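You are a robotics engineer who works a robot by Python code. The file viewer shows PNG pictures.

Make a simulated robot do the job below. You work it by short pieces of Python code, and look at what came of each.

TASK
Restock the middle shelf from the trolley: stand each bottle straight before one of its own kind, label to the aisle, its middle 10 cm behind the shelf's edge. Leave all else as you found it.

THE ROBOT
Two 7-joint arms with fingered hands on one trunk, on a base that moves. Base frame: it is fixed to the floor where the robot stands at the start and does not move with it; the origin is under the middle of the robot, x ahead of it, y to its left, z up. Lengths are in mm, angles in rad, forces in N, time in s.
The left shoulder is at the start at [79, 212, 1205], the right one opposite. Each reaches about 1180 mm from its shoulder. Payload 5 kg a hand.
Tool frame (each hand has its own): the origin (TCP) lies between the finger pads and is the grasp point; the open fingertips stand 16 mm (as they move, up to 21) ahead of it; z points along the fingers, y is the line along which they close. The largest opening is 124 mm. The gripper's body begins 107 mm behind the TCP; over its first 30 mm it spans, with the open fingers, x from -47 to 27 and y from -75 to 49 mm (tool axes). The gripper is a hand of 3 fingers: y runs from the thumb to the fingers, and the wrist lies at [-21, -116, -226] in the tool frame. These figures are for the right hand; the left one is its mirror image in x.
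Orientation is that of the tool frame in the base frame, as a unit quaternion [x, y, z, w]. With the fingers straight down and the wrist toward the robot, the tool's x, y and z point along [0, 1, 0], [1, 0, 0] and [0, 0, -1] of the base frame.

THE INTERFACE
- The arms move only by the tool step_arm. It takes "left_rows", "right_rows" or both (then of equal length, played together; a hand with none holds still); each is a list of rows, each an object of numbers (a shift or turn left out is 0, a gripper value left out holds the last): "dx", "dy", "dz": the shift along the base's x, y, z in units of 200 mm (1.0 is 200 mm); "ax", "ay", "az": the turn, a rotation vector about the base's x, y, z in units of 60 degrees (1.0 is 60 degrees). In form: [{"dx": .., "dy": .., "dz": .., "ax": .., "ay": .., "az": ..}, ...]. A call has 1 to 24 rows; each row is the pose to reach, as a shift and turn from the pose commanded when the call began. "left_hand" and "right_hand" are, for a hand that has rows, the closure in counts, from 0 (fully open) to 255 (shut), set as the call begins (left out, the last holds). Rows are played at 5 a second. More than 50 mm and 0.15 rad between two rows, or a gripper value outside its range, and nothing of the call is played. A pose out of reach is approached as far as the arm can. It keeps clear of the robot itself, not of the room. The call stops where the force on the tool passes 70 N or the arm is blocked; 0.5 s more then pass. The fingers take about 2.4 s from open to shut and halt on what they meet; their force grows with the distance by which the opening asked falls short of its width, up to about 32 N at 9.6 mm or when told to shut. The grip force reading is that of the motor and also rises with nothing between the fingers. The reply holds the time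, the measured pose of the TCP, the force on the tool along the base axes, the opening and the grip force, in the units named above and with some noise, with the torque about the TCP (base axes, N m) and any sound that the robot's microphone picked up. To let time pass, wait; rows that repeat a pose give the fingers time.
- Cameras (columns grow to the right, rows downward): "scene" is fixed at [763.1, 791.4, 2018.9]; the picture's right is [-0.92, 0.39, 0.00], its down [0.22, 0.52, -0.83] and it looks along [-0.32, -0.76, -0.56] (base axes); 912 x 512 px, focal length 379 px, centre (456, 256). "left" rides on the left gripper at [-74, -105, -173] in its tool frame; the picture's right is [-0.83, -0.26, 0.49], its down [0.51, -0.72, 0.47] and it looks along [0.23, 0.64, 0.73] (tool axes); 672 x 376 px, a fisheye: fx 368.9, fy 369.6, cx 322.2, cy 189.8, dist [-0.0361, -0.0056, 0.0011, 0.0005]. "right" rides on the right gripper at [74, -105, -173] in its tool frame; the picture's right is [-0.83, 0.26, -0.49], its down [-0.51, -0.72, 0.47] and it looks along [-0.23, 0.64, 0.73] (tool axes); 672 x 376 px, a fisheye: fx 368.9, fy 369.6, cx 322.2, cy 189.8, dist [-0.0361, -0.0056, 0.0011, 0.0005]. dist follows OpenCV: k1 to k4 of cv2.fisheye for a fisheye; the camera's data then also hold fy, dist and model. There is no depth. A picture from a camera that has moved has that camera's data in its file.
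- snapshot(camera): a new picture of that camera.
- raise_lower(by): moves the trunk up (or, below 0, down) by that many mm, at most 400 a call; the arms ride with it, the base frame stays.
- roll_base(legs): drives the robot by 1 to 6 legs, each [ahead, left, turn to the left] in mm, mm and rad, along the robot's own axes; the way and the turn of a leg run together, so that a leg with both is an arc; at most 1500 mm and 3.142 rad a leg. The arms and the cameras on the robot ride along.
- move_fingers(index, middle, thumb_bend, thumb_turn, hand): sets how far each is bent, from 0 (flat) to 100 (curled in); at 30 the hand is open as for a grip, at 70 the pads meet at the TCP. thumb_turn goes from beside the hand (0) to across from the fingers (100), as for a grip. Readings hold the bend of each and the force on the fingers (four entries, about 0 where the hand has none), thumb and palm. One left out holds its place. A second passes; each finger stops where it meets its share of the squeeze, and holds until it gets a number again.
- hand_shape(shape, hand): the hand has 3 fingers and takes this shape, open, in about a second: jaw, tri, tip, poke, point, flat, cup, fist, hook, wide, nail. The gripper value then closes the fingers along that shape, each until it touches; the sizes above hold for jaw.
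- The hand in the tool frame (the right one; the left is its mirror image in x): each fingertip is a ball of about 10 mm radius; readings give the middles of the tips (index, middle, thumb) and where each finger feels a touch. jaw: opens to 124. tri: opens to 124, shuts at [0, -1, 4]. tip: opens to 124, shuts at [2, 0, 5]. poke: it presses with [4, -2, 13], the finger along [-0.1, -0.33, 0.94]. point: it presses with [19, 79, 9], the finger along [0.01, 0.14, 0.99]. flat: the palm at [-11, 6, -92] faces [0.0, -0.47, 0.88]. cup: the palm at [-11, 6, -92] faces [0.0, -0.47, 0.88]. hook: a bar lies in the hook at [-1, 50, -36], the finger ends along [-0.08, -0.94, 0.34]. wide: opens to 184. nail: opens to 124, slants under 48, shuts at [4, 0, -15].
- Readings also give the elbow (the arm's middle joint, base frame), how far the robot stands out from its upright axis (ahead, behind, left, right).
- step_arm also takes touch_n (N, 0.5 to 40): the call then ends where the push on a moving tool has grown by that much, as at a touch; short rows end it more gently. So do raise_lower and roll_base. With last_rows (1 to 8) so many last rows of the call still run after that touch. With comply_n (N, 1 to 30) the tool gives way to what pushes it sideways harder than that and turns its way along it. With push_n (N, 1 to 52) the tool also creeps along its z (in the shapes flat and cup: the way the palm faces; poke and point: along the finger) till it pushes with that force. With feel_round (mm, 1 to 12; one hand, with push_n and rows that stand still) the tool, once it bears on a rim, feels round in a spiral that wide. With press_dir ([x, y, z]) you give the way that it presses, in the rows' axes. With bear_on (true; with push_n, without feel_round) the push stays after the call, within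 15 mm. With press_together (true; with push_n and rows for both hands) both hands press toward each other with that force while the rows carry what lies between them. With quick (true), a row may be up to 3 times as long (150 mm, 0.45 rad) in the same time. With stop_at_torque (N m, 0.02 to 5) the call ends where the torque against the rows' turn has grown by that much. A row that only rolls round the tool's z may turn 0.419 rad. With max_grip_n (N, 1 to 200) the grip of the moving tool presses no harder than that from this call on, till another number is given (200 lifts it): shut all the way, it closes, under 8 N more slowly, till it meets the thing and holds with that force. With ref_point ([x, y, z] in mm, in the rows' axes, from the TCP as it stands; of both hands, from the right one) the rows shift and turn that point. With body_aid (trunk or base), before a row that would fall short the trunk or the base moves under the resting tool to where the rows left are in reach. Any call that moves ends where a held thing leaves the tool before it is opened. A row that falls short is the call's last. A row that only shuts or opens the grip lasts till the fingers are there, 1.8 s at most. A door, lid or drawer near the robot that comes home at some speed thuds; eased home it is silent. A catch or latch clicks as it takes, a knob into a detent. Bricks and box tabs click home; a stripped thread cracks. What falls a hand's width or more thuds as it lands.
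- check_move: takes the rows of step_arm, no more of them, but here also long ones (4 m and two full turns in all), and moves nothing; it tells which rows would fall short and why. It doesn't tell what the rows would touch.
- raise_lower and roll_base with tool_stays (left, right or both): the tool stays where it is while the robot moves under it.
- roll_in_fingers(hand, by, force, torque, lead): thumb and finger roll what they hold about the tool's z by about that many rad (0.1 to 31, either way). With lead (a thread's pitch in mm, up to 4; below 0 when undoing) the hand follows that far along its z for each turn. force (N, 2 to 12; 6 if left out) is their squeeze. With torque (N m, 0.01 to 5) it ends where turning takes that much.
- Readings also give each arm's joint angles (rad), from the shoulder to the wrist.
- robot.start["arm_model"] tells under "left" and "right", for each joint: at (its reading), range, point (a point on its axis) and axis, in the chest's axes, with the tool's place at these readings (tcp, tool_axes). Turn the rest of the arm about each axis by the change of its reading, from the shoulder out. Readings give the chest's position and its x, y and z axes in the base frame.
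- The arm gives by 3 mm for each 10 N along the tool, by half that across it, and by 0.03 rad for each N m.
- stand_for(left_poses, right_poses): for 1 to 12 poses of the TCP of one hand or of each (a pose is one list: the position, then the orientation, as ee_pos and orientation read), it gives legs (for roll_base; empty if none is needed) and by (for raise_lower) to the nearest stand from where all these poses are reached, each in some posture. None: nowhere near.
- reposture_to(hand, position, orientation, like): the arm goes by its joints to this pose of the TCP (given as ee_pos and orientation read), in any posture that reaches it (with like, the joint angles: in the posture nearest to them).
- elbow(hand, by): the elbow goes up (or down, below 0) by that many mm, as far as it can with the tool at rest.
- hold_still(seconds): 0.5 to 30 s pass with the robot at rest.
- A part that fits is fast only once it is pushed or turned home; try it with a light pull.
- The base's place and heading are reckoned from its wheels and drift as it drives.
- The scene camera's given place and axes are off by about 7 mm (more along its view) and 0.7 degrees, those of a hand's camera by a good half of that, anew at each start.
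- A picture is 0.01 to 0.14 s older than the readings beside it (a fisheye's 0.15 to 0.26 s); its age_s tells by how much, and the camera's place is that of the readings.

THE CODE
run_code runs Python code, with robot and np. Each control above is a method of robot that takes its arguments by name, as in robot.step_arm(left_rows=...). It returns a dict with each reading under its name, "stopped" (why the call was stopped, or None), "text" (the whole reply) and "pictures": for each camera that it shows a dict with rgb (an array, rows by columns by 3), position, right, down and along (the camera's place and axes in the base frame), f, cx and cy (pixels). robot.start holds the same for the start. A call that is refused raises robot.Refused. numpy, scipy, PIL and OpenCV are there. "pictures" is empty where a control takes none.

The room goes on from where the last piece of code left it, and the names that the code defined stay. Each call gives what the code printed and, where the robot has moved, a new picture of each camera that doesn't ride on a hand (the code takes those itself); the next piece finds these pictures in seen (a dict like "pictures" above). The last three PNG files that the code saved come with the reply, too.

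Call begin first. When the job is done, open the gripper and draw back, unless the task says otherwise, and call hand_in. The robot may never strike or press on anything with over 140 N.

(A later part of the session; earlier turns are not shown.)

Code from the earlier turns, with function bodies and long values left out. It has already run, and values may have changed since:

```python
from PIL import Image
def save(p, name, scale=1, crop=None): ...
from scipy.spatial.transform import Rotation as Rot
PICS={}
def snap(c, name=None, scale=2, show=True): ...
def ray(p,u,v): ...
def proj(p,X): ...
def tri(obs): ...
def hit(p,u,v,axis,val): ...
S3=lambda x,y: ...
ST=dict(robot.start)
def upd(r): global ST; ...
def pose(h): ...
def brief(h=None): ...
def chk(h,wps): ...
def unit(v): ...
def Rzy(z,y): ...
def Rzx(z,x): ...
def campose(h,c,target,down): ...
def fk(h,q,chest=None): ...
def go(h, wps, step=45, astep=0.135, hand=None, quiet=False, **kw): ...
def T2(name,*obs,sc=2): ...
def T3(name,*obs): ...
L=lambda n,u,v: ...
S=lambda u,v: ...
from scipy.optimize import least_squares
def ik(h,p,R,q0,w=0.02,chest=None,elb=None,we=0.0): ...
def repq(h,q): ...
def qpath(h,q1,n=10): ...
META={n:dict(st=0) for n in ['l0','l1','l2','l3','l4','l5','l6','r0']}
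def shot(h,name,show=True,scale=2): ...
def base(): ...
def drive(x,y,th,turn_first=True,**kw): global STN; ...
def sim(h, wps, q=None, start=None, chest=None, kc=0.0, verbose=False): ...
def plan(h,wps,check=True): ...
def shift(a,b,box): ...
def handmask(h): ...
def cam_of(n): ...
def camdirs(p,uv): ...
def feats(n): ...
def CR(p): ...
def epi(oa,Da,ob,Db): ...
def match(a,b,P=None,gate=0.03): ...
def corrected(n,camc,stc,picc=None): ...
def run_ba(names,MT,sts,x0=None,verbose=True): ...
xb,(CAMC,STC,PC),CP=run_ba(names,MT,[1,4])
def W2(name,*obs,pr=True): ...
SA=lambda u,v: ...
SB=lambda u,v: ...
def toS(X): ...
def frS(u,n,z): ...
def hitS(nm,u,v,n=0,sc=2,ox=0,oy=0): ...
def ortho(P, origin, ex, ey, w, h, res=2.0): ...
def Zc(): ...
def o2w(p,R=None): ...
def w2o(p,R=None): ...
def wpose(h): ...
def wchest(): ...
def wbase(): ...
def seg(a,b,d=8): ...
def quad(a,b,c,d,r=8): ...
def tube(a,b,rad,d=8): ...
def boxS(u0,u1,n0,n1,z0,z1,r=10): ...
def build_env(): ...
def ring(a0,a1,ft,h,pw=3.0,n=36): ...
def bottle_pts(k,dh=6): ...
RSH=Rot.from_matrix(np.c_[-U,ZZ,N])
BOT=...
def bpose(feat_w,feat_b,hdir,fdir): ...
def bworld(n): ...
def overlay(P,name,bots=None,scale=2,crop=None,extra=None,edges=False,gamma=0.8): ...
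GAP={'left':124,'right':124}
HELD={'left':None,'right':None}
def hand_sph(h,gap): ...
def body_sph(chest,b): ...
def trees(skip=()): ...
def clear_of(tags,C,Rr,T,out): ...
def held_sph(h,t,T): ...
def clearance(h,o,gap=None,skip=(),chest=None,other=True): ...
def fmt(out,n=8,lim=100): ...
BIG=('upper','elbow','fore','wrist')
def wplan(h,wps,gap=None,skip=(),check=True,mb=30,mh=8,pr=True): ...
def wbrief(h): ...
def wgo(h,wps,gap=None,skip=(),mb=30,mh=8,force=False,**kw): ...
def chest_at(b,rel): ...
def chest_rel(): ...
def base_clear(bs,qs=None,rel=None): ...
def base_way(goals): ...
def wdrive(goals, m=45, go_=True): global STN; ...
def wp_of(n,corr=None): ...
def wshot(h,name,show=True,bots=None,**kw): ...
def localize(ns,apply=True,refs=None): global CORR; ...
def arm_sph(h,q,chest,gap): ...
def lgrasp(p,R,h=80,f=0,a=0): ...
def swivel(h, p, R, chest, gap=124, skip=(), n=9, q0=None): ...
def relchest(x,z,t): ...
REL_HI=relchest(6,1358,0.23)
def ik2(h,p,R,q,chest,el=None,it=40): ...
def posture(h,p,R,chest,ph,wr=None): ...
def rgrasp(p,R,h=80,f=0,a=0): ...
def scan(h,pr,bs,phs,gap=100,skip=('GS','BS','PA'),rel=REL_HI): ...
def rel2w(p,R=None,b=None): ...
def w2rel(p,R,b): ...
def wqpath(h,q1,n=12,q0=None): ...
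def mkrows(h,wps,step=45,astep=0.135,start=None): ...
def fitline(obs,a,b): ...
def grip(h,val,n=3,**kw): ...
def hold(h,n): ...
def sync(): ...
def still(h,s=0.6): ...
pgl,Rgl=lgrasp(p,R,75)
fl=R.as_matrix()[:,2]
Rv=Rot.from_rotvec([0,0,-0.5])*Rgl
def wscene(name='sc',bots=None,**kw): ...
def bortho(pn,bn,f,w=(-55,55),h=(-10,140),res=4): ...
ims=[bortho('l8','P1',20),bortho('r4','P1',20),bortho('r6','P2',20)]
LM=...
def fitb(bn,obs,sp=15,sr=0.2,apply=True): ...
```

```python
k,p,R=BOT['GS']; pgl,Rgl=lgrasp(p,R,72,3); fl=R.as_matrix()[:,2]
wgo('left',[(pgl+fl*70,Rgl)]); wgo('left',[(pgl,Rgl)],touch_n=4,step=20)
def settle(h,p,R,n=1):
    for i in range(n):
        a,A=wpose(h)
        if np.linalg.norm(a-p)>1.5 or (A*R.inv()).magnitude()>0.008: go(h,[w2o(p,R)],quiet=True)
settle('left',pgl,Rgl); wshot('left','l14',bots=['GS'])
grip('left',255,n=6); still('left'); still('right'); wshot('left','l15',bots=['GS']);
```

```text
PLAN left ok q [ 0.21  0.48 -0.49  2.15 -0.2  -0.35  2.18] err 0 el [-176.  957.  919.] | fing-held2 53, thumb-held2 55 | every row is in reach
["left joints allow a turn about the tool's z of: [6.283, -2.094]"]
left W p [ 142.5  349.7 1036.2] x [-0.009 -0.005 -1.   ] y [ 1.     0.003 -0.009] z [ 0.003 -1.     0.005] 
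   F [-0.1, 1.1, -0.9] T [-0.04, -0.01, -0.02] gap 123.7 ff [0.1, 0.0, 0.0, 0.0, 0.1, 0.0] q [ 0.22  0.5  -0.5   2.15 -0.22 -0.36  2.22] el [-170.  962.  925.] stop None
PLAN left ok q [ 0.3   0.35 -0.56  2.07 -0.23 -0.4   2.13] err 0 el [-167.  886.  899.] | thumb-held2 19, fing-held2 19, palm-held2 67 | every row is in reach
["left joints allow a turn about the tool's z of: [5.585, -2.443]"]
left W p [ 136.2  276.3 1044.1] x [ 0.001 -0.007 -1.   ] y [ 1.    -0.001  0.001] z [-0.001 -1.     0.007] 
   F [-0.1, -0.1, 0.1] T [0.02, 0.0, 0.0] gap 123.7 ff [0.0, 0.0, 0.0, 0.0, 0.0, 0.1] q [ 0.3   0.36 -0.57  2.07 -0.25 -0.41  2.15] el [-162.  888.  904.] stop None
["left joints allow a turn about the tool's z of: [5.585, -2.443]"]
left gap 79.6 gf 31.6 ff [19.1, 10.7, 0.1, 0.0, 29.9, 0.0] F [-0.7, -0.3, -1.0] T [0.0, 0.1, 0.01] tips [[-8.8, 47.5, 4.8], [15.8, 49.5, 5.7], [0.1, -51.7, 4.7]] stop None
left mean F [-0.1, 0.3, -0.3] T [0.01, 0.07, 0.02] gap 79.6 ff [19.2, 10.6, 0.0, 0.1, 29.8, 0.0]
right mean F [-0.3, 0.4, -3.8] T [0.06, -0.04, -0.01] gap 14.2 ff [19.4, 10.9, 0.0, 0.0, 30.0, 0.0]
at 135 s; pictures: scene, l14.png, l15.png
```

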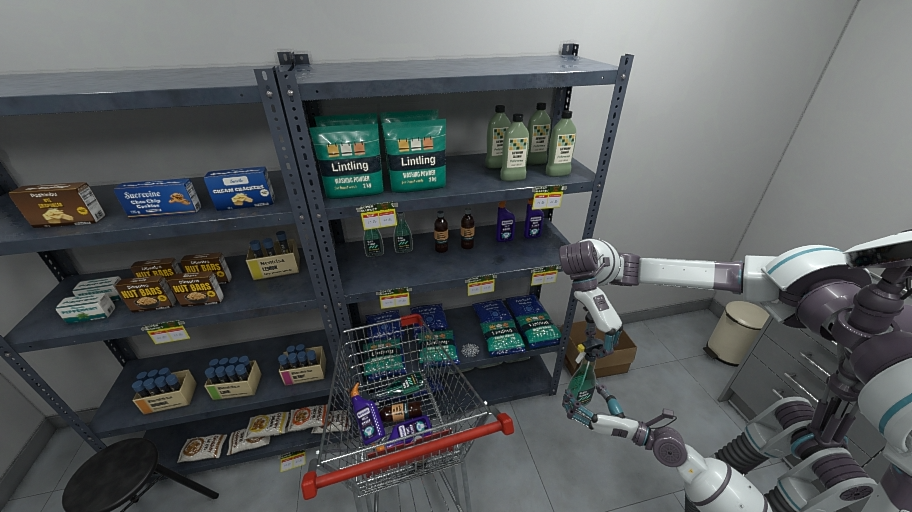

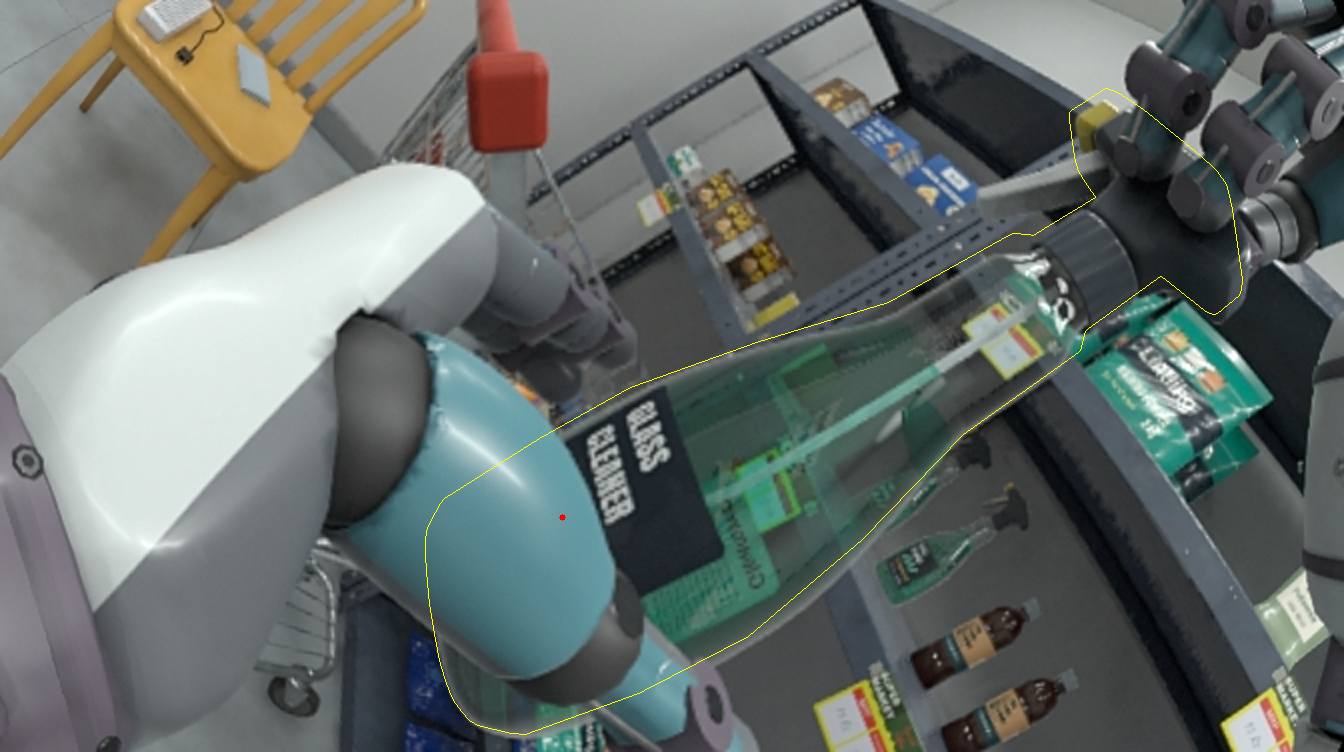

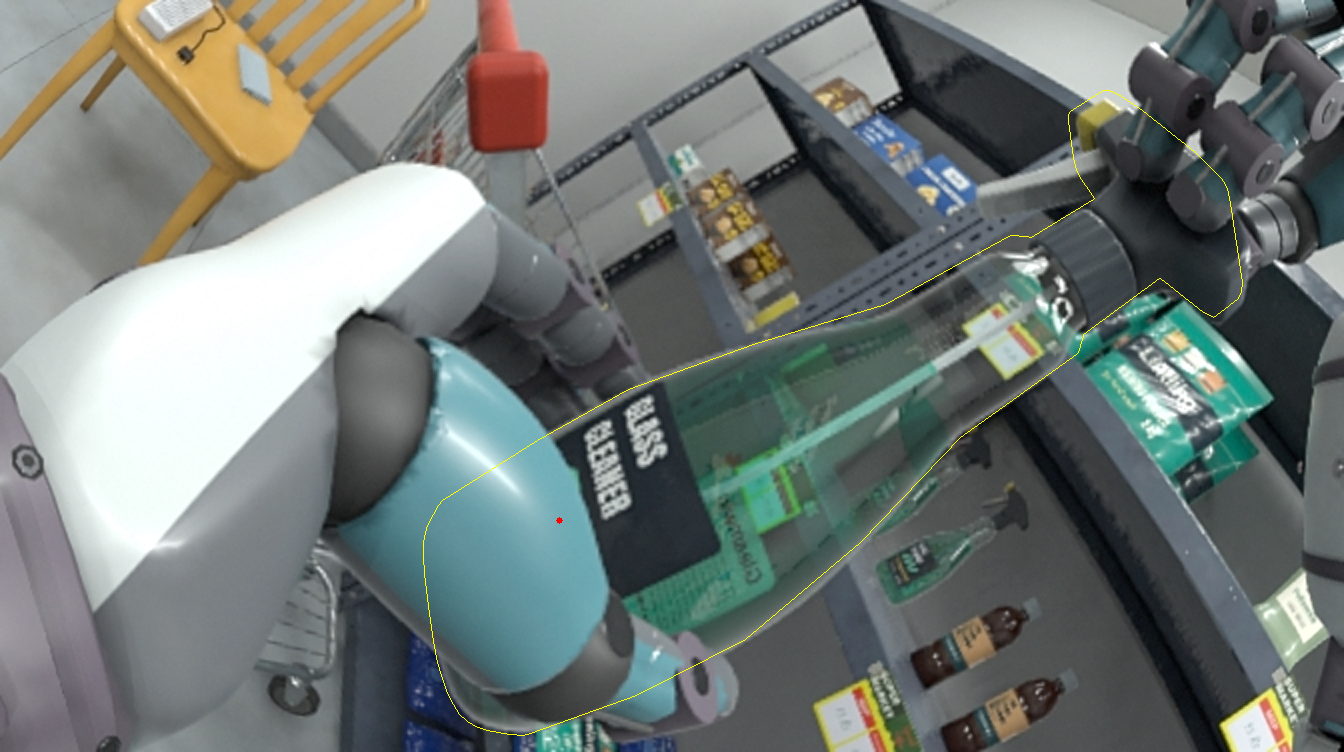

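```python
hold('left','GS'); HELD['right']=None
grip('right',100,n=5); still('left'); wshot('left','l16',bots=['GS'])
p,R=wpose('right')
wgo('right',[(p+[0,0,70],R),(p+[-40,-80,90],R)],step=25); still('left'); wshot('left','l17',bots=['GS']);
```

```text
right gap 73.4 gf 0.1 ff [0.0, 0.0, 0.1, 0.1, 0.0, 0.1] F [-0.9, -1.1, 0.5] T [0.03, -0.03, 0.03] tips [[8.2, 47.7, 4.9], [-14.2, 46.5, 4.6], [0.0, -47.9, 2.8]] stop None
left mean F [0.0, -0.5, -0.2] T [0.02, -0.02, -0.01] gap 76.6 ff [21.1, 10.5, 0.1, 0.1, 31.3, 0.0]
PLAN right ok q [ 1.61  0.69 -0.85  1.62  2.04 -1.83 -0.91] err 0 el [-245.  -22. 1302.] | thumb-held2 28, fing-held2 30, palm-held2 99 | every row is in reach
["right joints allow a turn about the tool's z of: [4.363, -1.92]"]
right W p [  91.2  199.2 1321.1] x [-1.     0.014 -0.004] y [0.014 1.    0.002] z [ 0.004  0.002 -1.   ] 
   F [0.6, 0.9, -0.5] T [0.0, 0.02, 0.0] gap 73.5 ff [0.0, 0.0, 0.0, 0.1, 0.1, 0.1] q [ 1.63  0.7  -0.88  1.62  2.05 -1.81 -0.92] el [-249.  -25. 1309.] stop None
left mean F [-0.5, 0.3, 0.2] T [0.02, -0.03, 0.05] gap 76.6 ff [20.1, 11.3, 0.0, 0.0, 31.3, 0.0]
at 142 s; pictures: scene, l16.png, l17.png
```

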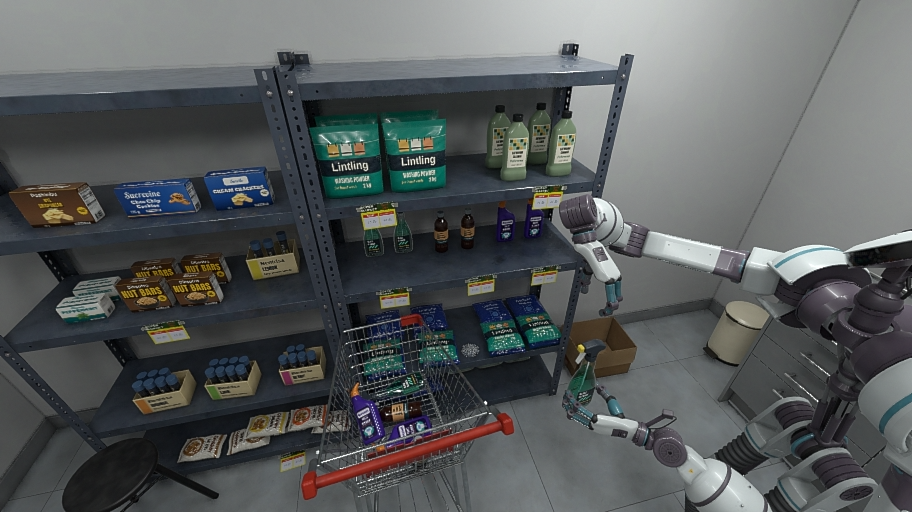

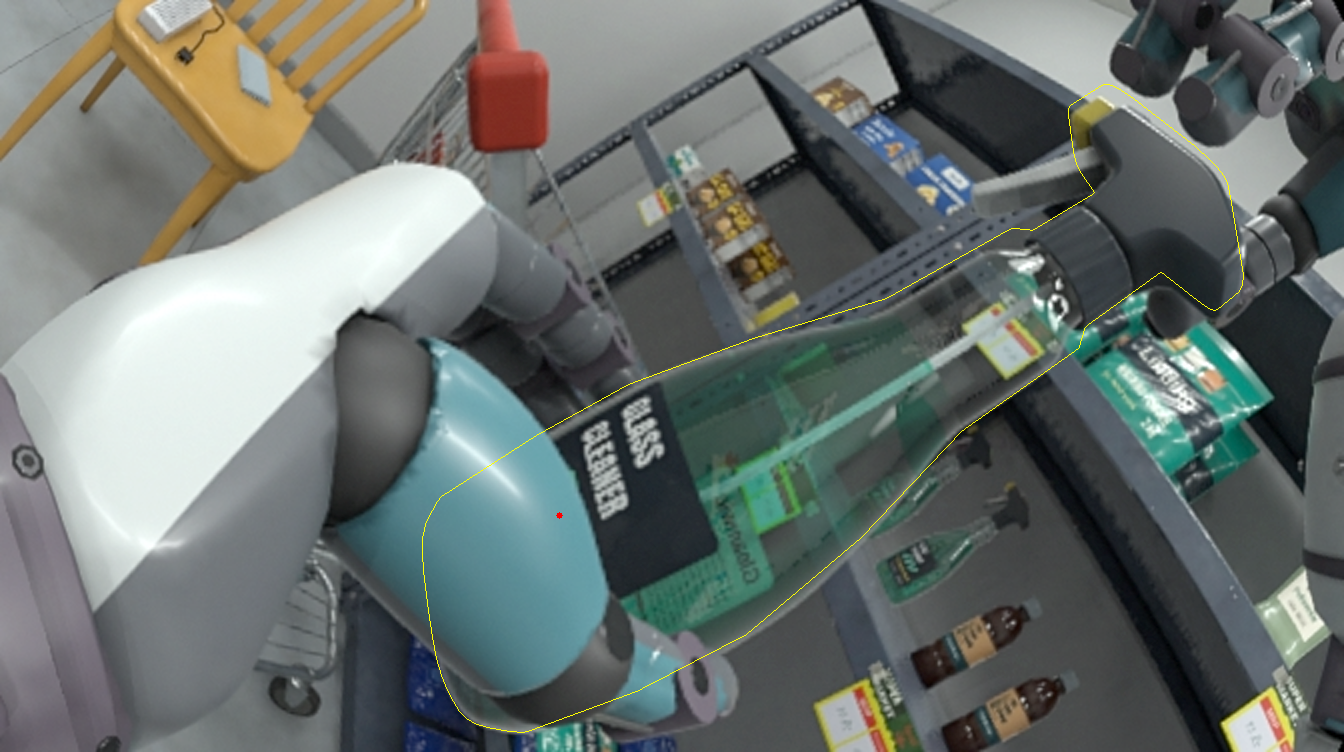

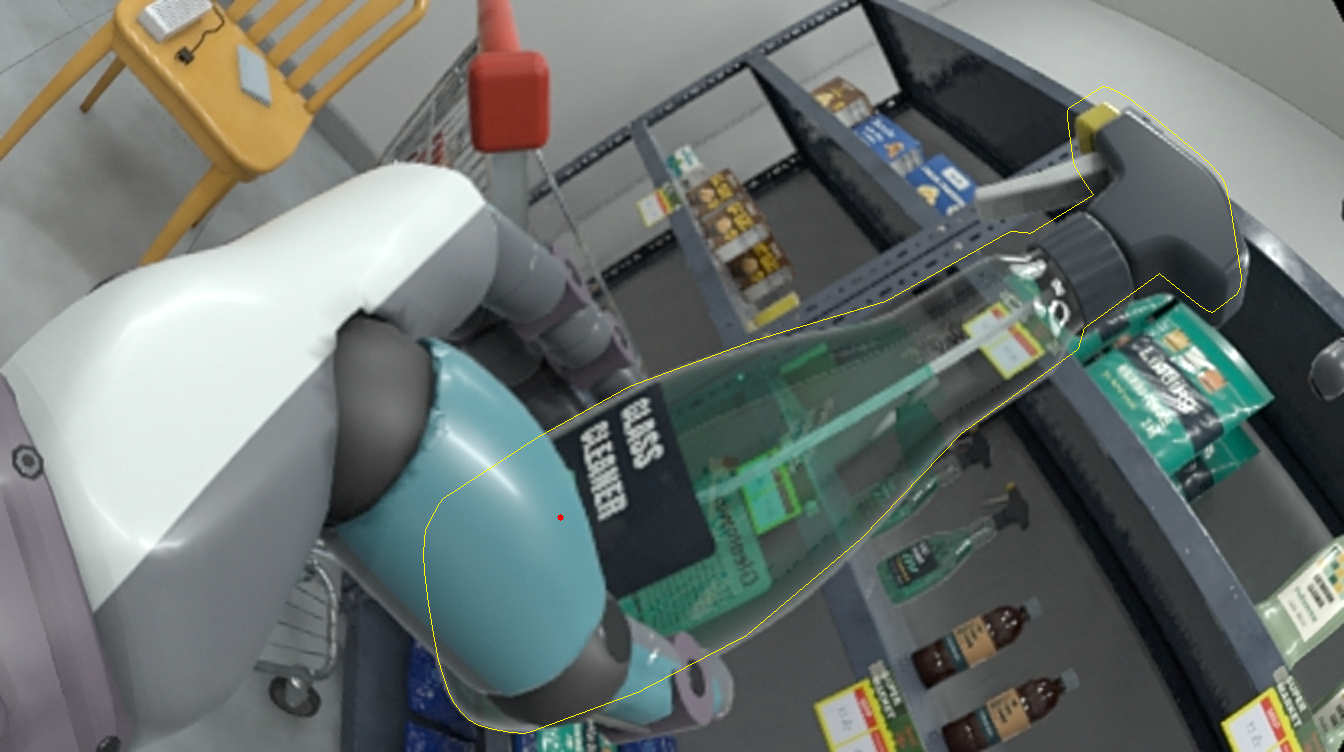

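```python
still('left',4); wshot('left','l18',show=False)
def cmpb(a,b,boxes):
    for box in boxes: print(box,shift(PICS[a]['rgb'],PICS[b]['rgb'],box))
cmpb('l17','l18',[(530,45,630,160),(290,190,360,280)]); cmpb('l16','l17',[(530,100,570,160),(290,190,360,280)])
print(ST['text'])
```

```text
left mean F [0.9, 0.1, -0.1] T [0.03, -0.03, 0.03] gap 76.5 ff [20.2, 11.0, 0.0, 0.1, 31.1, 0.0]
(530, 45, 630, 160) [-0.337 -0.633]
(290, 190, 360, 280) [ 0.173 -0.141]
(530, 100, 570, 160) [0.972 3.308]
(290, 190, 360, 280) [-0.552  0.461]
time: 146.7
left_ee_pos: [136.8, 271.2, 1037.7]
left_orientation: [-0.497, -0.496, 0.506, -0.501]
left_force: [0.2, -0.3, -0.3]
left_mean force: [0.05, 0.11, -0.39]
left_ft_torque: [0.06, -0.01, 0.0]
left_finger_gap: 76.5
left_grasp_force: 32.1
left_shape: jaw
left_bend: [46.0, 44.0, 46.0, 100.0]
left_finger forces: [20.2, 11.0, 0.0, 0.0, 31.1, 0.0]
left_fingertips: [[-6.7, 46.6, 4.9], [16.4, 50.2, 4.8], [0.2, -50.7, 4.4]]
left_touch: [[-6.3, 41.3, 3.6], [16.6, 42.7, 3.6], [0.5, -44.3, 3.0]]
left_joint angles: [0.305, 0.367, -0.574, 2.059, -0.279, -0.393, 2.19]
left_elbow: [-162.1, 886.0, 901.7]
right_ee_pos: [87.0, 192.9, 1320.9]
right_orientation: [0.01, 1.0, 0.0, 0.001]
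right_force: [0.2, 0.5, -0.3]
right_mean force: [0.07, -0.12, -0.03]
right_ft_torque: [-0.02, 0.04, 0.0]
right_finger_gap: 73.5
right_grasp_force: 0.2
right_shape: jaw
right_bend: [46.0, 46.0, 47.0, 100.0]
right_finger forces: [0.1, 0.0, 0.1, 0.0, 0.0, 0.1]
right_fingertips: [[8.2, 47.7, 4.9], [-14.2, 46.5, 4.6], [0.0, -47.9, 2.8]]
right_joint angles: [1.627, 0.698, -0.883, 1.62, 2.049, -1.808, -0.918]
right_elbow: [-254.3, -29.5, 1309.1]
trunk travel left (down, up): [-536.0, 27.0]
robot x, y, heading: [-400.9, 599.7, -0.458]
stands out: [748.0, 260.0, 453.0, 595.0]
chest position: [-396.1, 595.3, 1356.9]
chest axes: [[0.8752, -0.4267, -0.2278], [0.4382, 0.8989, 0.0], [0.2047, -0.0999, 0.9737]]
at 147 s; pictures: scene
```

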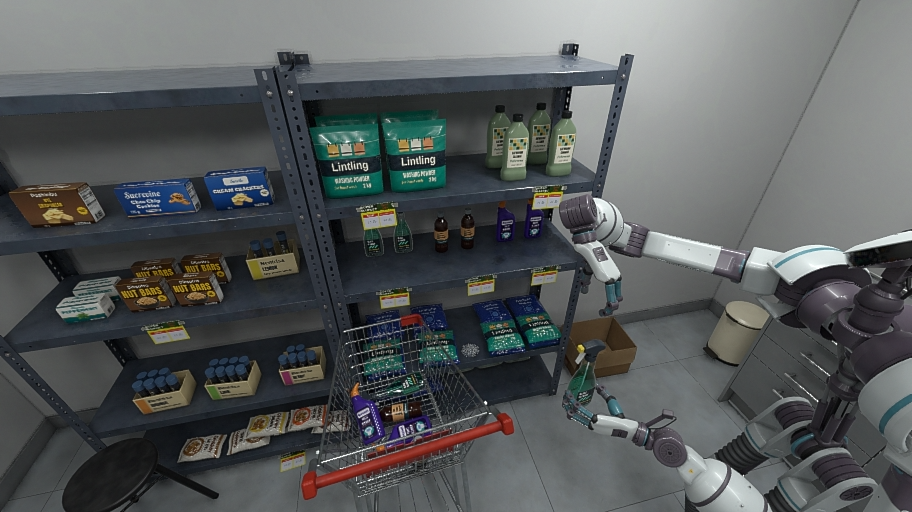

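```python
def slot_pose(h,u,n=-100,dz=0,yaw=0):
    # tool pose that stands the held bottle upright at (u,n), label to the aisle
    nme,p,R=HELD[h]; Rb=Rot.from_rotvec([0,0,yaw])*RSH; Rt=Rb*R.inv(); return frS(u,n,1010+dz)-Rt.apply(p),Rt
print(HELD['left'][1],HELD['left'][2].as_matrix())
for b in [(20,150,-0.7),(0,200,-0.7),(-30,130,-0.6),(60,200,-0.9)]:
    print(b)
    for nm,pr in (('place',slot_pose('left',666)),('entry',slot_pose('left',470,90,25))):
        ch=chest_at(b,REL_HI)
        for ph in(0,0.3):
            for q in posture('left',*pr,ch,ph,[(0,-0.6,1.6)]):
                c=clearance('left',[(q,)],80,(),ch,False); print('  ',nm,ph,q.round(1).tolist(),fk('left',q,ch)[0][3].round(),fmt({k:v for k,v in c.items() if k[0]!='held'},4,140))
QTR=[0.25,0.3,0.0,2.3,1.5,-0.6,-1.0]
pts,ax,t,T=fk('right',QTR,REL_HI); print(pts[[3,5]],t)
print(fmt({k:v for k,v in base_clear([(20,150,-0.7)],dict(right=QTR)).items() if k[0][0] in 'Rb'},8,140))
```

```text
[71.823 -1.588  2.865] [[ 0.001 -1.    -0.004]
 [-1.    -0.001  0.002]
 [-0.002  0.004 -1.   ]]
(20, 150, -0.7)
   place 0 [0.7, -0.2, -0.3, 1.4, 0.0, -0.3, 1.6] [303.  55. 958.] elbow-tr_near 9, fore-tr_near 16, palm-mid 31, palm-tags 41
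   place 0.3 [0.8, -0.0, -0.6, 1.4, -0.3, -0.3, 2.2] [373.  86. 969.] elbow-tr_near -39, fore-tr_near -17, upper-tr_near -17, elbow-handle -6
   entry 0 [0.2, -0.0, -0.5, 2.1, -0.2, -0.6, 1.7] [193. 254. 876.] fore-tr_near 60, fore-handle 79, fore-tr_back 91, fing-mid 111
   entry 0.3 [0.4, 0.2, -0.7, 2.1, -0.4, -0.7, 2.2] [301. 289. 890.] fore-tr_near 15, fore-handle 16, fore-tr_back 28, upper-handle 51
(0, 200, -0.7)
   place 0 [0.8, -0.2, -0.3, 1.1, -0.0, -0.2, 1.6] [302.  62. 995.] elbow-tr_near 22, palm-mid 31, fore-tr_near 34, palm-tags 41
   place 0.3 [0.9, -0.1, -0.6, 1.1, -0.4, -0.3, 2.3] [ 361.   89. 1004.] elbow-tr_near -3, elbow-handle 9, fore-tr_near 12, upper-tr_near 12
   entry 0 [0.3, -0.1, -0.5, 2.0, -0.2, -0.6, 1.7] [192. 258. 883.] fore-tr_near 62, fore-handle 79, fore-tr_back 90, fing-mid 111
   entry 0.3 [0.5, 0.1, -0.7, 2.0, -0.4, -0.6, 2.2] [295. 292. 897.] fore-handle 19, fore-tr_near 19, fore-tr_back 31, elbow-handle 49
(-30, 130, -0.6)
   place 0 [0.8, -0.2, -0.3, 1.2, 0.3, -0.3, 1.3] [270.  40. 976.] palm-mid 31, fore-tr_near 33, palm-tags 41, fing-mid 42
   place 0.3 [0.9, -0.1, -0.6, 1.2, -0.1, -0.3, 2.0] [332.  75. 986.] elbow-tr_near -0, elbow-handle 21, fore-tr_near 22, upper-tr_near 28
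   entry 0 [0.3, -0.0, -0.4, 2.1, 0.1, -0.6, 1.5] [145. 232. 878.] fore-tr_near 77, fore-handle 107, fing-mid 111, fing-tags 118
   entry 0.3 [0.4, 0.2, -0.6, 2.1, -0.2, -0.6, 2.0] [245. 281. 893.] fore-tr_near 42, fore-handle 48, fore-tr_back 60, elbow-handle 85
(60, 200, -0.9)
   place 0 [0.7, -0.1, -0.2, 1.4, -0.3, -0.3, 1.8] [341.  70. 951.] elbow-tr_near -32, fore-tr_near -3, upper-tr_near 9, elbow-handle 9
   place 0.3 [0.8, 0.0, -0.5, 1.4, -0.5, -0.4, 2.3] [416.  96. 962.] elbow-tr_near -57, fore-tr_near -53, upper-tr_near -53, elbow-handle -7
   entry 0 [0.2, -0.0, -0.4, 2.1, -0.4, -0.6, 1.9] [251. 273. 875.] fore-tr_near 36, fore-handle 47, fore-tr_back 58, upper-handle 70
   entry 0.3 [0.4, 0.2, -0.6, 2.1, -0.6, -0.7, 2.3] [363. 291. 890.] fore-handle -22, fore-tr_near -17, fore-tr_back -10, upper-handle -5
[[  70.502 -353.107  897.279]
 [ 418.553 -273.989 1159.775]] [ 578.936  -81.051 1201.761]
Rfore-mid 30, Rfore-tags 46, Relbow-tags 69, Relbow-mid 80, Rwrist-mid 95, Relbow-posts 99, Rwrist-tags 103, Rupper-tags 106
at 147 s; pictures: none, as the robot has not moved
```

```python
for b in [(-60,60,-0.45),(-80,60,-0.6),(-100,20,-0.5),(-120,80,-0.7),(-60,20,-0.8),(-100,40,-0.9)]:
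    print(b)
    for nm,pr in (('place',slot_pose('left',666)),('entry',slot_pose('left',470,90,25))):
        ch=chest_at(b,REL_HI)
        for ph in(0.1,0.5):
            for q in posture('left',*pr,ch,ph,[(0,-0.6,1.6)]):
                c=clearance('left',[(q,)],80,(),ch,False); print('  ',nm,ph,q.round(1).tolist(),fk('left',q,ch)[0][3].round(),fmt({k:v for k,v in c.items() if k[0] in BIG},3,140))
for QTR in ([-0.5,0.25,0.0,2.3,1.5,-0.6,-1.0],[-0.7,0.25,0.0,2.1,0.3,-1.0,0],[-0.2,0.25,0.0,2.35,0.3,1.0,0],[-0.4,0.3,0.0,1.6,0.3,-0.5,0]):
    pts,ax,t,T=fk('right',QTR,REL_HI); print(QTR,pts[[3,5]].round().tolist(),t.round())
    for b in [(-80,60,-0.6),(-100,40,-0.9),(120,60,-0.9)]:
        print('   ',b,fmt({k:v for k,v in base_clear([b],dict(right=QTR)).items() if k[0][0] in 'Rb'},4,140))
```

```text
(-60, 60, -0.45)
   place 0.1 [0.8, -0.2, -0.5, 1.3, 0.5, -0.3, 1.2] [254.  28. 971.] fore-tr_near 35, elbow-tr_near 65, wrist-mid 82
   place 0.5 [0.9, 0.0, -0.8, 1.3, -0.1, -0.2, 2.1] [334.  78. 998.] elbow-tr_near 14, elbow-handle 27, fore-tr_near 28
   entry 0.1 [0.3, 0.1, -0.5, 2.1, 0.3, -0.6, 1.4] [122. 218. 879.] fore-tr_near 85, fore-handle 119, wrist-tr_near 130
   entry 0.5 [0.5, 0.3, -0.7, 2.1, -0.1, -0.5, 2.1] [247. 292. 917.] fore-tr_near 45, fore-handle 46, fore-tr_back 58
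(-80, 60, -0.6)
   place 0.1 [0.8, -0.1, -0.3, 1.4, 0.5, -0.3, 1.2] [253.  24. 960.] fore-tr_near 30, elbow-tr_near 64, wrist-mid 82
   place 0.5 [0.9, 0.1, -0.7, 1.4, -0.0, -0.3, 2.1] [336.  77. 988.] elbow-tr_near 4, fore-tr_near 20, elbow-handle 21
   entry 0.1 [0.3, 0.1, -0.3, 2.1, 0.3, -0.6, 1.4] [117. 213. 877.] fore-tr_near 86, fore-handle 122, wrist-tr_near 129
   entry 0.5 [0.4, 0.4, -0.6, 2.1, -0.1, -0.5, 2.1] [243. 290. 915.] fore-tr_near 46, fore-handle 48, fore-tr_back 60
(-100, 20, -0.5)
   place 0.1 [0.8, -0.1, -0.4, 1.3, 0.7, -0.4, 1.0] [230.   8. 962.] fore-tr_near 37, wrist-mid 84, wrist-tags 88
   place 0.5 [0.9, 0.1, -0.7, 1.3, 0.2, -0.2, 1.8] [310.  65. 990.] elbow-tr_near 27, fore-tr_near 31, elbow-handle 44
   entry 0.1 [0.3, 0.1, -0.3, 2.1, 0.5, -0.6, 1.2] [ 85. 189. 878.] fore-tr_near 94, wrist-tr_near 126
   entry 0.5 [0.4, 0.4, -0.6, 2.1, 0.1, -0.5, 1.9] [202. 278. 916.] fore-tr_near 64, fore-handle 71, fore-tr_back 83
(-120, 80, -0.7)
   place 0.1 [0.8, -0.0, -0.2, 1.3, 0.6, -0.3, 1.1] [242.  20. 972.] fore-tr_near 39, elbow-tr_near 78, wrist-mid 83
   place 0.5 [0.9, 0.2, -0.6, 1.3, 0.1, -0.2, 2.0] [320.  72. 999.] elbow-tr_near 24, fore-tr_near 34, elbow-handle 37
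   entry 0.1 [0.3, 0.1, -0.2, 2.1, 0.4, -0.6, 1.3] [105. 206. 879.] fore-tr_near 89, wrist-tr_near 128, fore-handle 129
   entry 0.5 [0.4, 0.4, -0.4, 2.1, -0.0, -0.5, 2.0] [226. 287. 917.] fore-tr_near 54, fore-handle 58, fore-tr_back 69
(-60, 20, -0.8)
   place 0.1 [0.6, 0.0, -0.1, 1.6, 0.4, -0.4, 1.3] [260.  15. 918.] fore-tr_near 10, elbow-tr_near 55, wrist-mid 80
   place 0.5 [0.7, 0.3, -0.4, 1.6, -0.0, -0.4, 2.1] [361.  78. 951.] elbow-tr_near -40, fore-tr_near -17, upper-tr_near -11
   entry 0.1 [0.1, 0.1, -0.1, 2.3, 0.4, -0.6, 1.3] [110. 209. 877.] fore-tr_near 88, fore-handle 126, wrist-tr_near 128
   entry 0.5 [0.1, 0.4, -0.3, 2.3, -0.1, -0.5, 2.1] [243. 290. 915.] fore-tr_near 46, fore-handle 48, fore-tr_back 60
(-100, 40, -0.9)
   place 0.1 [0.6, 0.1, -0.0, 1.6, 0.5, -0.4, 1.2] [247.   9. 926.] fore-tr_near 18, elbow-tr_near 68, wrist-mid 81
   place 0.5 [0.7, 0.4, -0.3, 1.6, 0.0, -0.3, 2.0] [342.  73. 958.] elbow-tr_near -19, fore-tr_near -0, upper-tr_near 9
   entry 0.1 [0.1, 0.1, 0.1, 2.3, 0.5, -0.6, 1.3] [ 94. 195. 876.] fore-tr_near 92, wrist-tr_near 127, fore-handle 135
   entry 0.5 [0.1, 0.4, -0.1, 2.3, -0.0, -0.5, 2.0] [221. 284. 914.] fore-tr_near 55, fore-handle 60, fore-tr_back 72
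[-0.5, 0.25, 0.0, 2.3, 1.5, -0.6, -1.0] [[-257.0, -330.0, 984.0], [179.0, -264.0, 942.0]] [332. -73. 870.]
    (-80, 60, -0.6) Rwrist-tags 41, Rfore-tags 41, Rfore-mid 43, Rpalm-tags 49
    (-100, 40, -0.9) Rwrist-tags 17, Rfore-tags 22, Rpalm-tags 24, Rfore-mid 27
    (120, 60, -0.9) body-handle 75, Rfore-mid 82, Rwrist-mid 83, Rpalm-mid 84
[-0.7, 0.25, 0.0, 2.1, 0.3, -1.0, 0] [[-325.0, -330.0, 1048.0], [63.0, -283.0, 839.0]] [  55. -230.  590.]
    (-80, 60, -0.6) Rfore-posts 68, Rwrist-tags 73, Rwrist-posts 84, Rfore-mid 87
    (-100, 40, -0.9) Rwrist-posts 61, Rfore-posts 81, Rpalm-posts 83, Rupper-posts 103
    (120, 60, -0.9) body-handle 75, body-tr_floor 115, body-tr_near 115, body-tr_back 115
[-0.2, 0.25, 0.0, 2.35, 0.3, 1.0, 0] [[-135.0, -330.0, 917.0], [288.0, -260.0, 1026.0]] [ 387. -231. 1259.]
    (-80, 60, -0.6) Rwrist-mid -14, Rfore-tags -2, Rfore-mid -1, Rpalm-mid 11
    (-100, 40, -0.9) Rfore-mid -34, Rwrist-mid -32, Rfore-tags -32, Rpalm-mid -30
    (120, 60, -0.9) Rwrist-mid -9, Rwrist-tags -3, Rfore-mid 12, Rfore-tags 15
[-0.4, 0.3, 0.0, 1.6, 0.3, -0.5, 0] [[-215.0, -353.0, 963.0], [130.0, -360.0, 685.0]] [ 204. -337.  442.]
    (-80, 60, -0.6) Rpalm-low -33, Rfore-posts -11, Rthumb-low 6, Rfing-low 21
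    (-100, 40, -0.9) Rwrist-posts -40, Rpalm-low -31, Rfore-posts -21, Rpalm-posts -21
    (120, 60, -0.9) Rpalm-low -10, Rfing-low 23, Rthumb-low 51, Rwrist-low 54
at 147 s; pictures: none, as the robot has not moved
```

```python
for b in [(-150,170,-0.6),(-200,150,-0.5),(-200,120,-0.7),(-130,200,-0.8)]:
    print(b)
    for nm,pr in (('place',slot_pose('left',526)),('entry',slot_pose('left',460,90,25))):
        ch=chest_at(b,REL_HI)
        for ph in(0.0,0.3,0.6):
            for q in posture('left',*pr,ch,ph,[(0,-0.6,1.6)]):
                c=clearance('left',[(q,)],80,(),ch,False); print('  ',nm,ph,q.round(1).tolist(),fk('left',q,ch)[0][3].round(),fmt({k:v for k,v in c.items() if k[0] in BIG},3,140))
for QTR in ([0.1,0.25,-0.3,2.4,1.5,-0.6,-1.0],[0.1,0.3,-0.5,2.4,1.5,-0.8,-1.0],[0.4,0.25,-0.3,2.4,2.0,-0.8,-1.0]):
    pts,ax,t,T=fk('right',QTR,REL_HI); print(QTR,pts[[3,5]].round().tolist(),t.round())
    for b in [(-150,170,-0.6),(-200,150,-0.5),(120,60,-0.9)]:
        print('   ',b,fmt({k:v for k,v in base_clear([b],dict(right=QTR)).items() if k[0][0] in 'Rb'},4,140))
```

```text
(-150, 170, -0.6)
   place 0.0 [0.8, -0.2, -0.4, 1.2, 0.2, -0.3, 1.4] [144.  72. 980.] wrist-mid 79, fore-mid 90, fore-tr_near 102
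   place 0.3 [0.9, -0.1, -0.6, 1.2, -0.2, -0.3, 2.1] [206. 104. 989.] wrist-mid 73, fore-tr_near 87, fore-mid 90
   place 0.6 [1.0, 0.0, -0.9, 1.2, -0.5, -0.3, 2.6] [ 266.  126. 1018.] elbow-handle 58, elbow-tr_near 71, elbow-tr_back 73
   entry 0.0 [0.5, -0.1, -0.3, 1.8, 0.4, -0.5, 1.3] [ 84. 211. 898.] fore-tr_near 102, wrist-tr_near 130, fore-handle 140
   entry 0.3 [0.6, 0.1, -0.5, 1.8, 0.1, -0.5, 1.7] [168. 268. 912.] fore-tr_near 79, fore-handle 93, fore-tr_back 105
   entry 0.6 [0.7, 0.3, -0.7, 1.8, -0.2, -0.5, 2.3] [253. 310. 952.] fore-handle 48, elbow-handle 50, fore-tr_near 54
(-200, 150, -0.5)
   place 0.0 [0.9, -0.3, -0.4, 1.1, 0.6, -0.2, 1.0] [ 112.   56. 1003.] wrist-mid 84, fore-mid 90, fore-tr_near 113
   place 0.3 [0.9, -0.1, -0.6, 1.1, 0.1, -0.2, 1.7] [ 165.   89. 1012.] wrist-mid 75, fore-mid 90, fore-tr_near 103
   place 0.6 [1.0, -0.0, -0.9, 1.1, -0.4, -0.2, 2.6] [ 217.  113. 1037.] wrist-mid 76, fore-mid 90, fore-tr_near 97
   entry 0.0 [0.5, -0.1, -0.3, 1.7, 0.6, -0.6, 1.1] [ 51. 190. 911.] fore-tr_near 112, wrist-tr_near 127
   entry 0.3 [0.6, 0.1, -0.5, 1.7, 0.4, -0.4, 1.5] [125. 252. 924.] fore-tr_near 95, fore-handle 117, fore-tr_back 129
   entry 0.6 [0.8, 0.3, -0.7, 1.7, 0.0, -0.4, 2.1] [201. 300. 963.] fore-handle 77, fore-tr_near 77, fore-tr_back 89
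(-200, 120, -0.7)
   place 0.0 [0.7, -0.1, -0.2, 1.4, 0.4, -0.3, 1.2] [114.  46. 957.] wrist-mid 82, fore-mid 90, fore-tr_near 104
   place 0.3 [0.8, 0.0, -0.5, 1.4, 0.1, -0.3, 1.8] [179.  88. 968.] wrist-mid 75, fore-tr_near 89, fore-mid 90
   place 0.6 [0.9, 0.2, -0.7, 1.4, -0.3, -0.3, 2.4] [244. 118. 999.] elbow-handle 73, wrist-mid 75, fore-tr_near 77
   entry 0.0 [0.4, -0.0, -0.1, 1.9, 0.6, -0.6, 1.1] [ 48. 175. 892.] fore-tr_near 111, wrist-tr_near 127
   entry 0.3 [0.5, 0.2, -0.3, 1.9, 0.4, -0.5, 1.5] [127. 244. 906.] fore-tr_near 92, fore-handle 117, fore-tr_back 128
   entry 0.6 [0.6, 0.4, -0.5, 1.9, 0.0, -0.4, 2.1] [208. 297. 946.] fore-tr_near 71, fore-handle 71, fore-tr_back 83
(-130, 200, -0.8)
   place 0.0 [0.8, -0.2, -0.3, 1.3, -0.0, -0.3, 1.6] [167.  81. 963.] wrist-mid 76, fore-mid 90, fore-tr_near 91
   place 0.3 [0.8, 0.0, -0.5, 1.3, -0.4, -0.3, 2.2] [236. 112. 974.] elbow-handle 70, fore-tr_near 71, wrist-mid 74
   place 0.6 [0.9, 0.2, -0.7, 1.3, -0.6, -0.4, 2.7] [ 303.  132. 1004.] elbow-handle 22, elbow-tr_near 33, elbow-tr_back 36
   entry 0.0 [0.4, -0.0, -0.2, 1.9, 0.2, -0.5, 1.4] [110. 225. 890.] fore-tr_near 95, fore-handle 126, wrist-tr_near 132
   entry 0.3 [0.5, 0.2, -0.4, 1.9, -0.1, -0.5, 1.9] [201. 278. 905.] fore-tr_near 67, fore-handle 75, fore-tr_back 86
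   entry 0.6 [0.6, 0.4, -0.6, 1.9, -0.3, -0.6, 2.4] [292. 314. 946.] elbow-handle 20, fore-handle 24, fore-tr_near 34
[0.1, 0.25, -0.3, 2.4, 1.5, -0.6, -1.0] [[-1.0, -320.0, 887.0], [341.0, -152.0, 1113.0]] [ 441.   78. 1154.]
    (-150, 170, -0.6) Relbow-posts 101, Relbow-mid 120, Rfore-tags 131, Rfore-mid 132
    (-200, 150, -0.5) Relbow-posts 63, Relbow-mid 86, Rupper-posts 106, Rfore-posts 106
    (120, 60, -0.9) Rfore-mid 51, Rfore-tags 53, body-handle 75, Rwrist-mid 76
[0.1, 0.3, -0.5, 2.4, 1.5, -0.8, -1.0] [[-3.0, -337.0, 891.0], [311.0, -99.0, 1094.0]] [ 324.  155. 1097.]
    (-150, 170, -0.6) Relbow-posts 87, Relbow-mid 105, Rupper-posts 130, Rfore-posts 130
    (-200, 150, -0.5) Relbow-posts 49, Relbow-mid 71, Rupper-posts 92, Rfore-posts 92
    (120, 60, -0.9) body-handle 75, Relbow-tags 83, Rfore-mid 85, Rfore-tags 86
[0.4, 0.25, -0.3, 2.4, 2.0, -0.8, -1.0] [[138.0, -320.0, 900.0], [399.0, -152.0, 1217.0]] [ 372.   84. 1308.]
    (-150, 170, -0.6) Relbow-tags 52, Relbow-posts 56, Relbow-mid 60, Rupper-tags 92
    (-200, 150, -0.5) Relbow-posts 28, Relbow-tags 29, Relbow-mid 35, Rupper-tags 68
    (120, 60, -0.9) Relbow-tags 6, Rfore-mid 11, Rfore-tags 15, Relbow-mid 23
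at 147 s; pictures: none, as the robot has not moved
```

```python
GAP['left']=80
p,R=wpose('left'); pl2,_=rel2w([720,130,1100],R)
wgo('left',[(pl2,R)],step=30); sync()
QTR=[0.05,0.25,-0.25,2.4,1.0,0.4,-0.9]
w=wqpath('right',QTR,12); print(np.array([a for a,b in w]).round())
wplan('right',w,mb=60,mh=60)
```

```text
PLAN left ok q [ 0.48  0.72 -0.47  1.97  0.18 -0.26  2.17] err 0 el [ -42. 1001. 1002.] | held-otherarm 80 | every row is in reach
["left joints allow a turn about the tool's z of: [6.283, -3.142]"]
left W p [ 305.8  404.7 1102.2] x [-0.006 -0.012 -1.   ] y [ 1.     0.    -0.006] z [ 0.    -1.     0.012] 
   F [-0.6, 0.5, -5.0] T [0.04, 0.01, -0.03] gap 76.5 ff [20.1, 10.8, 0.0, 0.0, 30.9, 0.0] q [ 0.5   0.75 -0.51  1.97  0.09 -0.26  2.28] el [ -33. 1007. 1017.] stop None
[[ 128.  249. 1274.]
 [ 158.  297. 1238.]
 [ 182.  340. 1213.]
 [ 199.  376. 1199.]
 [ 210.  401. 1196.]
 [ 213.  413. 1201.]
 [ 209.  410. 1212.]
 [ 196.  393. 1225.]
 [ 171.  364. 1238.]
 [ 134.  326. 1248.]
 [  83.  284. 1256.]
 [  19.  243. 1261.]]
PLAN right NOT OK q [ 0.04  0.22 -0.23  2.4   0.94  0.37 -0.85] err 0 el [-557.  334.  888.] | fing-held2 39, thumb-held2 56, thumb-otherarm 59, palm-held2 93, fing-otherarm 99 | every row is in reach
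at 149 s; pictures: scene
```

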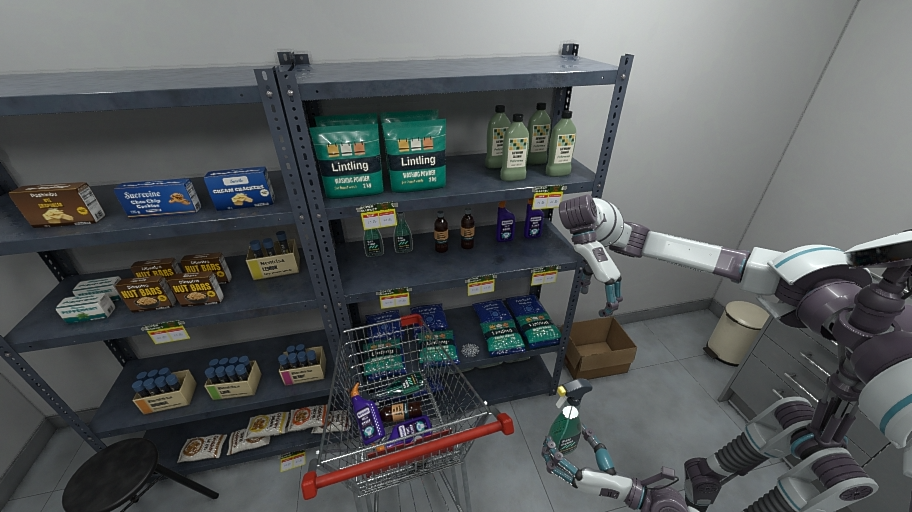

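```python
QV=[0.85,0.75,-0.2,2.15,1.5,-0.9,-0.9]; QTR=[0.05,0.25,-0.15,2.4,1.0,0.2,-0.9]
w=wqpath('right',QV,6)+wqpath('right',QTR,6,QV); print(np.array([a for a,b in w]).round())
wgo('right',w,mb=60,mh=60)
SG=np.array([-170,170,-0.6])
p,R=wpose('left'); 
pe,Re=slot_pose('left',460,110,30); pr_,Rr_=w2rel(pe,Re,SG); print(pr_)
pl2,Rl2=rel2w(pr_+[-90,0,0],Rr_); wplan('left',[(pl2,Rl2)])
```

```text
[[ 111.  218. 1300.]
 [ 127.  230. 1288.]
 [ 139.  234. 1286.]
 [ 145.  229. 1293.]
 [ 142.  217. 1306.]
 [ 131.  199. 1326.]
 [ 143.  227. 1304.]
 [ 144.  246. 1288.]
 [ 133.  254. 1276.]
 [ 111.  253. 1266.]
 [  78.  242. 1256.]
 [  33.  226. 1246.]]
PLAN right ok q [ 0.04  0.19 -0.12  2.4   0.77  0.15 -0.68] err 0 el [-553.  341.  886.] |  | every row is in reach
["right joints allow a turn about the tool's z of: [0.175, -1.396]"]
right W p [  32.7  226.3 1246.3] x [ 0.312  0.949 -0.037] y [-0.074  0.063  0.995] z [ 0.947 -0.308  0.09 ] 
   F [0.1, 0.4, -0.2] T [-0.01, -0.01, -0.02] gap 73.5 ff [0.0, 0.1, 0.1, 0.1, 0.0, 0.1] q [ 0.04  0.19 -0.12  2.4   0.78  0.14 -0.7 ] el [-553.  342.  885.] stop None
[ 761.354  -81.323 1111.809]
PLAN left ok q [ 0.47  0.32 -0.58  2.06 -0.07 -0.54  2.03] err 0 el [-104.  838.  914.] | held-otherarm 86, fing-handle 97, held-handle 98, thumb-otherarm 100 | every row is in reach
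at 154 s; pictures: scene
```

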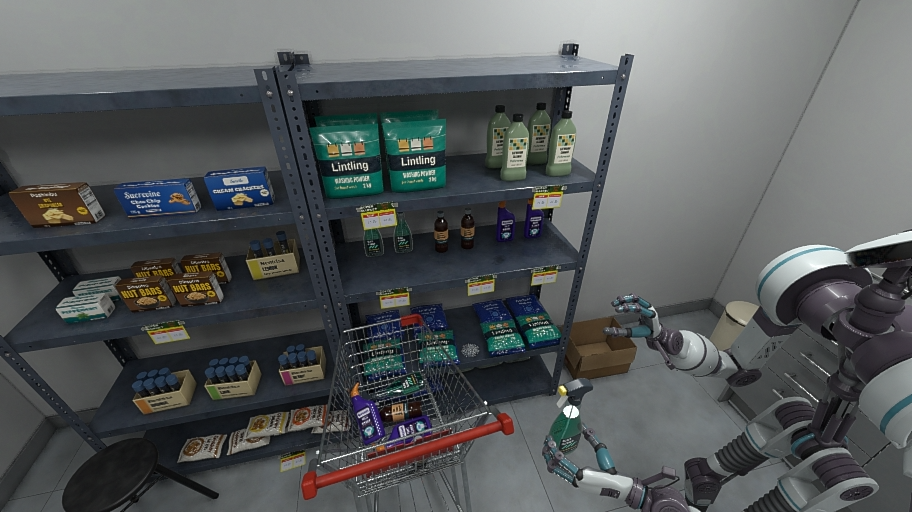

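```python
QTR=[0.05,0.22,-0.12,2.4,0.2,1.0,-0.3]
wgo('right',wqpath('right',QTR,4),mb=60,mh=60)
wgo('left',[(pl2,Rl2)],step=30); sync()
wdrive([(-260,330,-0.6),SG]); sync()
wshot('left','l19',show=False); wshot('right','r14',show=False)
localize(['l19','r14']); sync(); print(wbase()); wbrief('left')
overlay(CP['l19'],'l19',edges=True); overlay(CP['r14'],'r14',edges=True);
```

```text
PLAN right ok q [ 0.09  0.44 -0.24  2.4   0.4   1.07 -0.56] err 0 el [-576.  235.  917.] |  | every row is in reach
["right joints allow a turn about the tool's z of: [1.396, -0.698]"]
right W p [-138.   271.1 1361.3] x [ 0.455  0.89  -0.017] y [-0.731  0.384  0.564] z [ 0.508 -0.244  0.826] 
   F [-0.2, -0.1, -0.3] T [0.05, 0.01, 0.01] gap 73.7 ff [0.0, 0.0, 0.1, 0.1, 0.0, 0.0] q [ 0.09  0.43 -0.24  2.4   0.39  1.07 -0.55] el [-575.  237.  916.] stop None
PLAN left ok q [ 0.47  0.32 -0.58  2.06 -0.07 -0.54  2.03] err 0 el [-103.  838.  914.] | fing-handle 97, held-handle 99 | every row is in reach
["left joints allow a turn about the tool's z of: [5.585, -2.269]"]
left W p [ 166.8  236.6 1111.3] x [-0.007 -0.009 -1.   ] y [ 1.    -0.023 -0.007] z [-0.023 -1.     0.009] 
   F [0.2, -0.2, -4.9] T [0.03, 0.02, 0.02] gap 76.5 ff [20.1, 10.6, 0.0, 0.2, 30.7, 0.1] q [ 0.52  0.38 -0.65  2.06 -0.16 -0.55  2.19] el [-79. 855. 929.] stop None
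DRIVE ok Relbow-posts 46, Relbow-mid 58, Rfore-tags 64, Rfore-mid 64, Rfore-posts 69, Rupper-posts 79, Lfore-handle 92, Rupper-mid 94
base W [-263.077  325.571   -0.6  ] stopped None []
base W [-172.909  173.742   -0.599] stopped None []
LOC matches 170 inl 0.78 delta [ 2.3 -1.1  6.1] sd [1.5 1.9 2.4] pic [-0.6  0.3  0.   0.  -0.   1.   0.   0.   0.   0.   0.   0. ]
[-170.554  172.428   -0.592]
left W p [ 338.6 -273.3 1111.4] x [-0.003 -0.005 -1.   ] y [ 0.985 -0.172 -0.003] z [-0.172 -0.985  0.005] 
   F [-0.9, -0.9, -6.0] T [0.04, -0.02, 0.01] gap 77.1 ff [19.5, 11.1, 0.0, 0.1, 30.5, 0.0] q [ 0.52  0.38 -0.65  2.06 -0.16 -0.55  2.19] el [190. 373. 933.] stop None
at 164 s; pictures: scene, l19.png, r14.png
```

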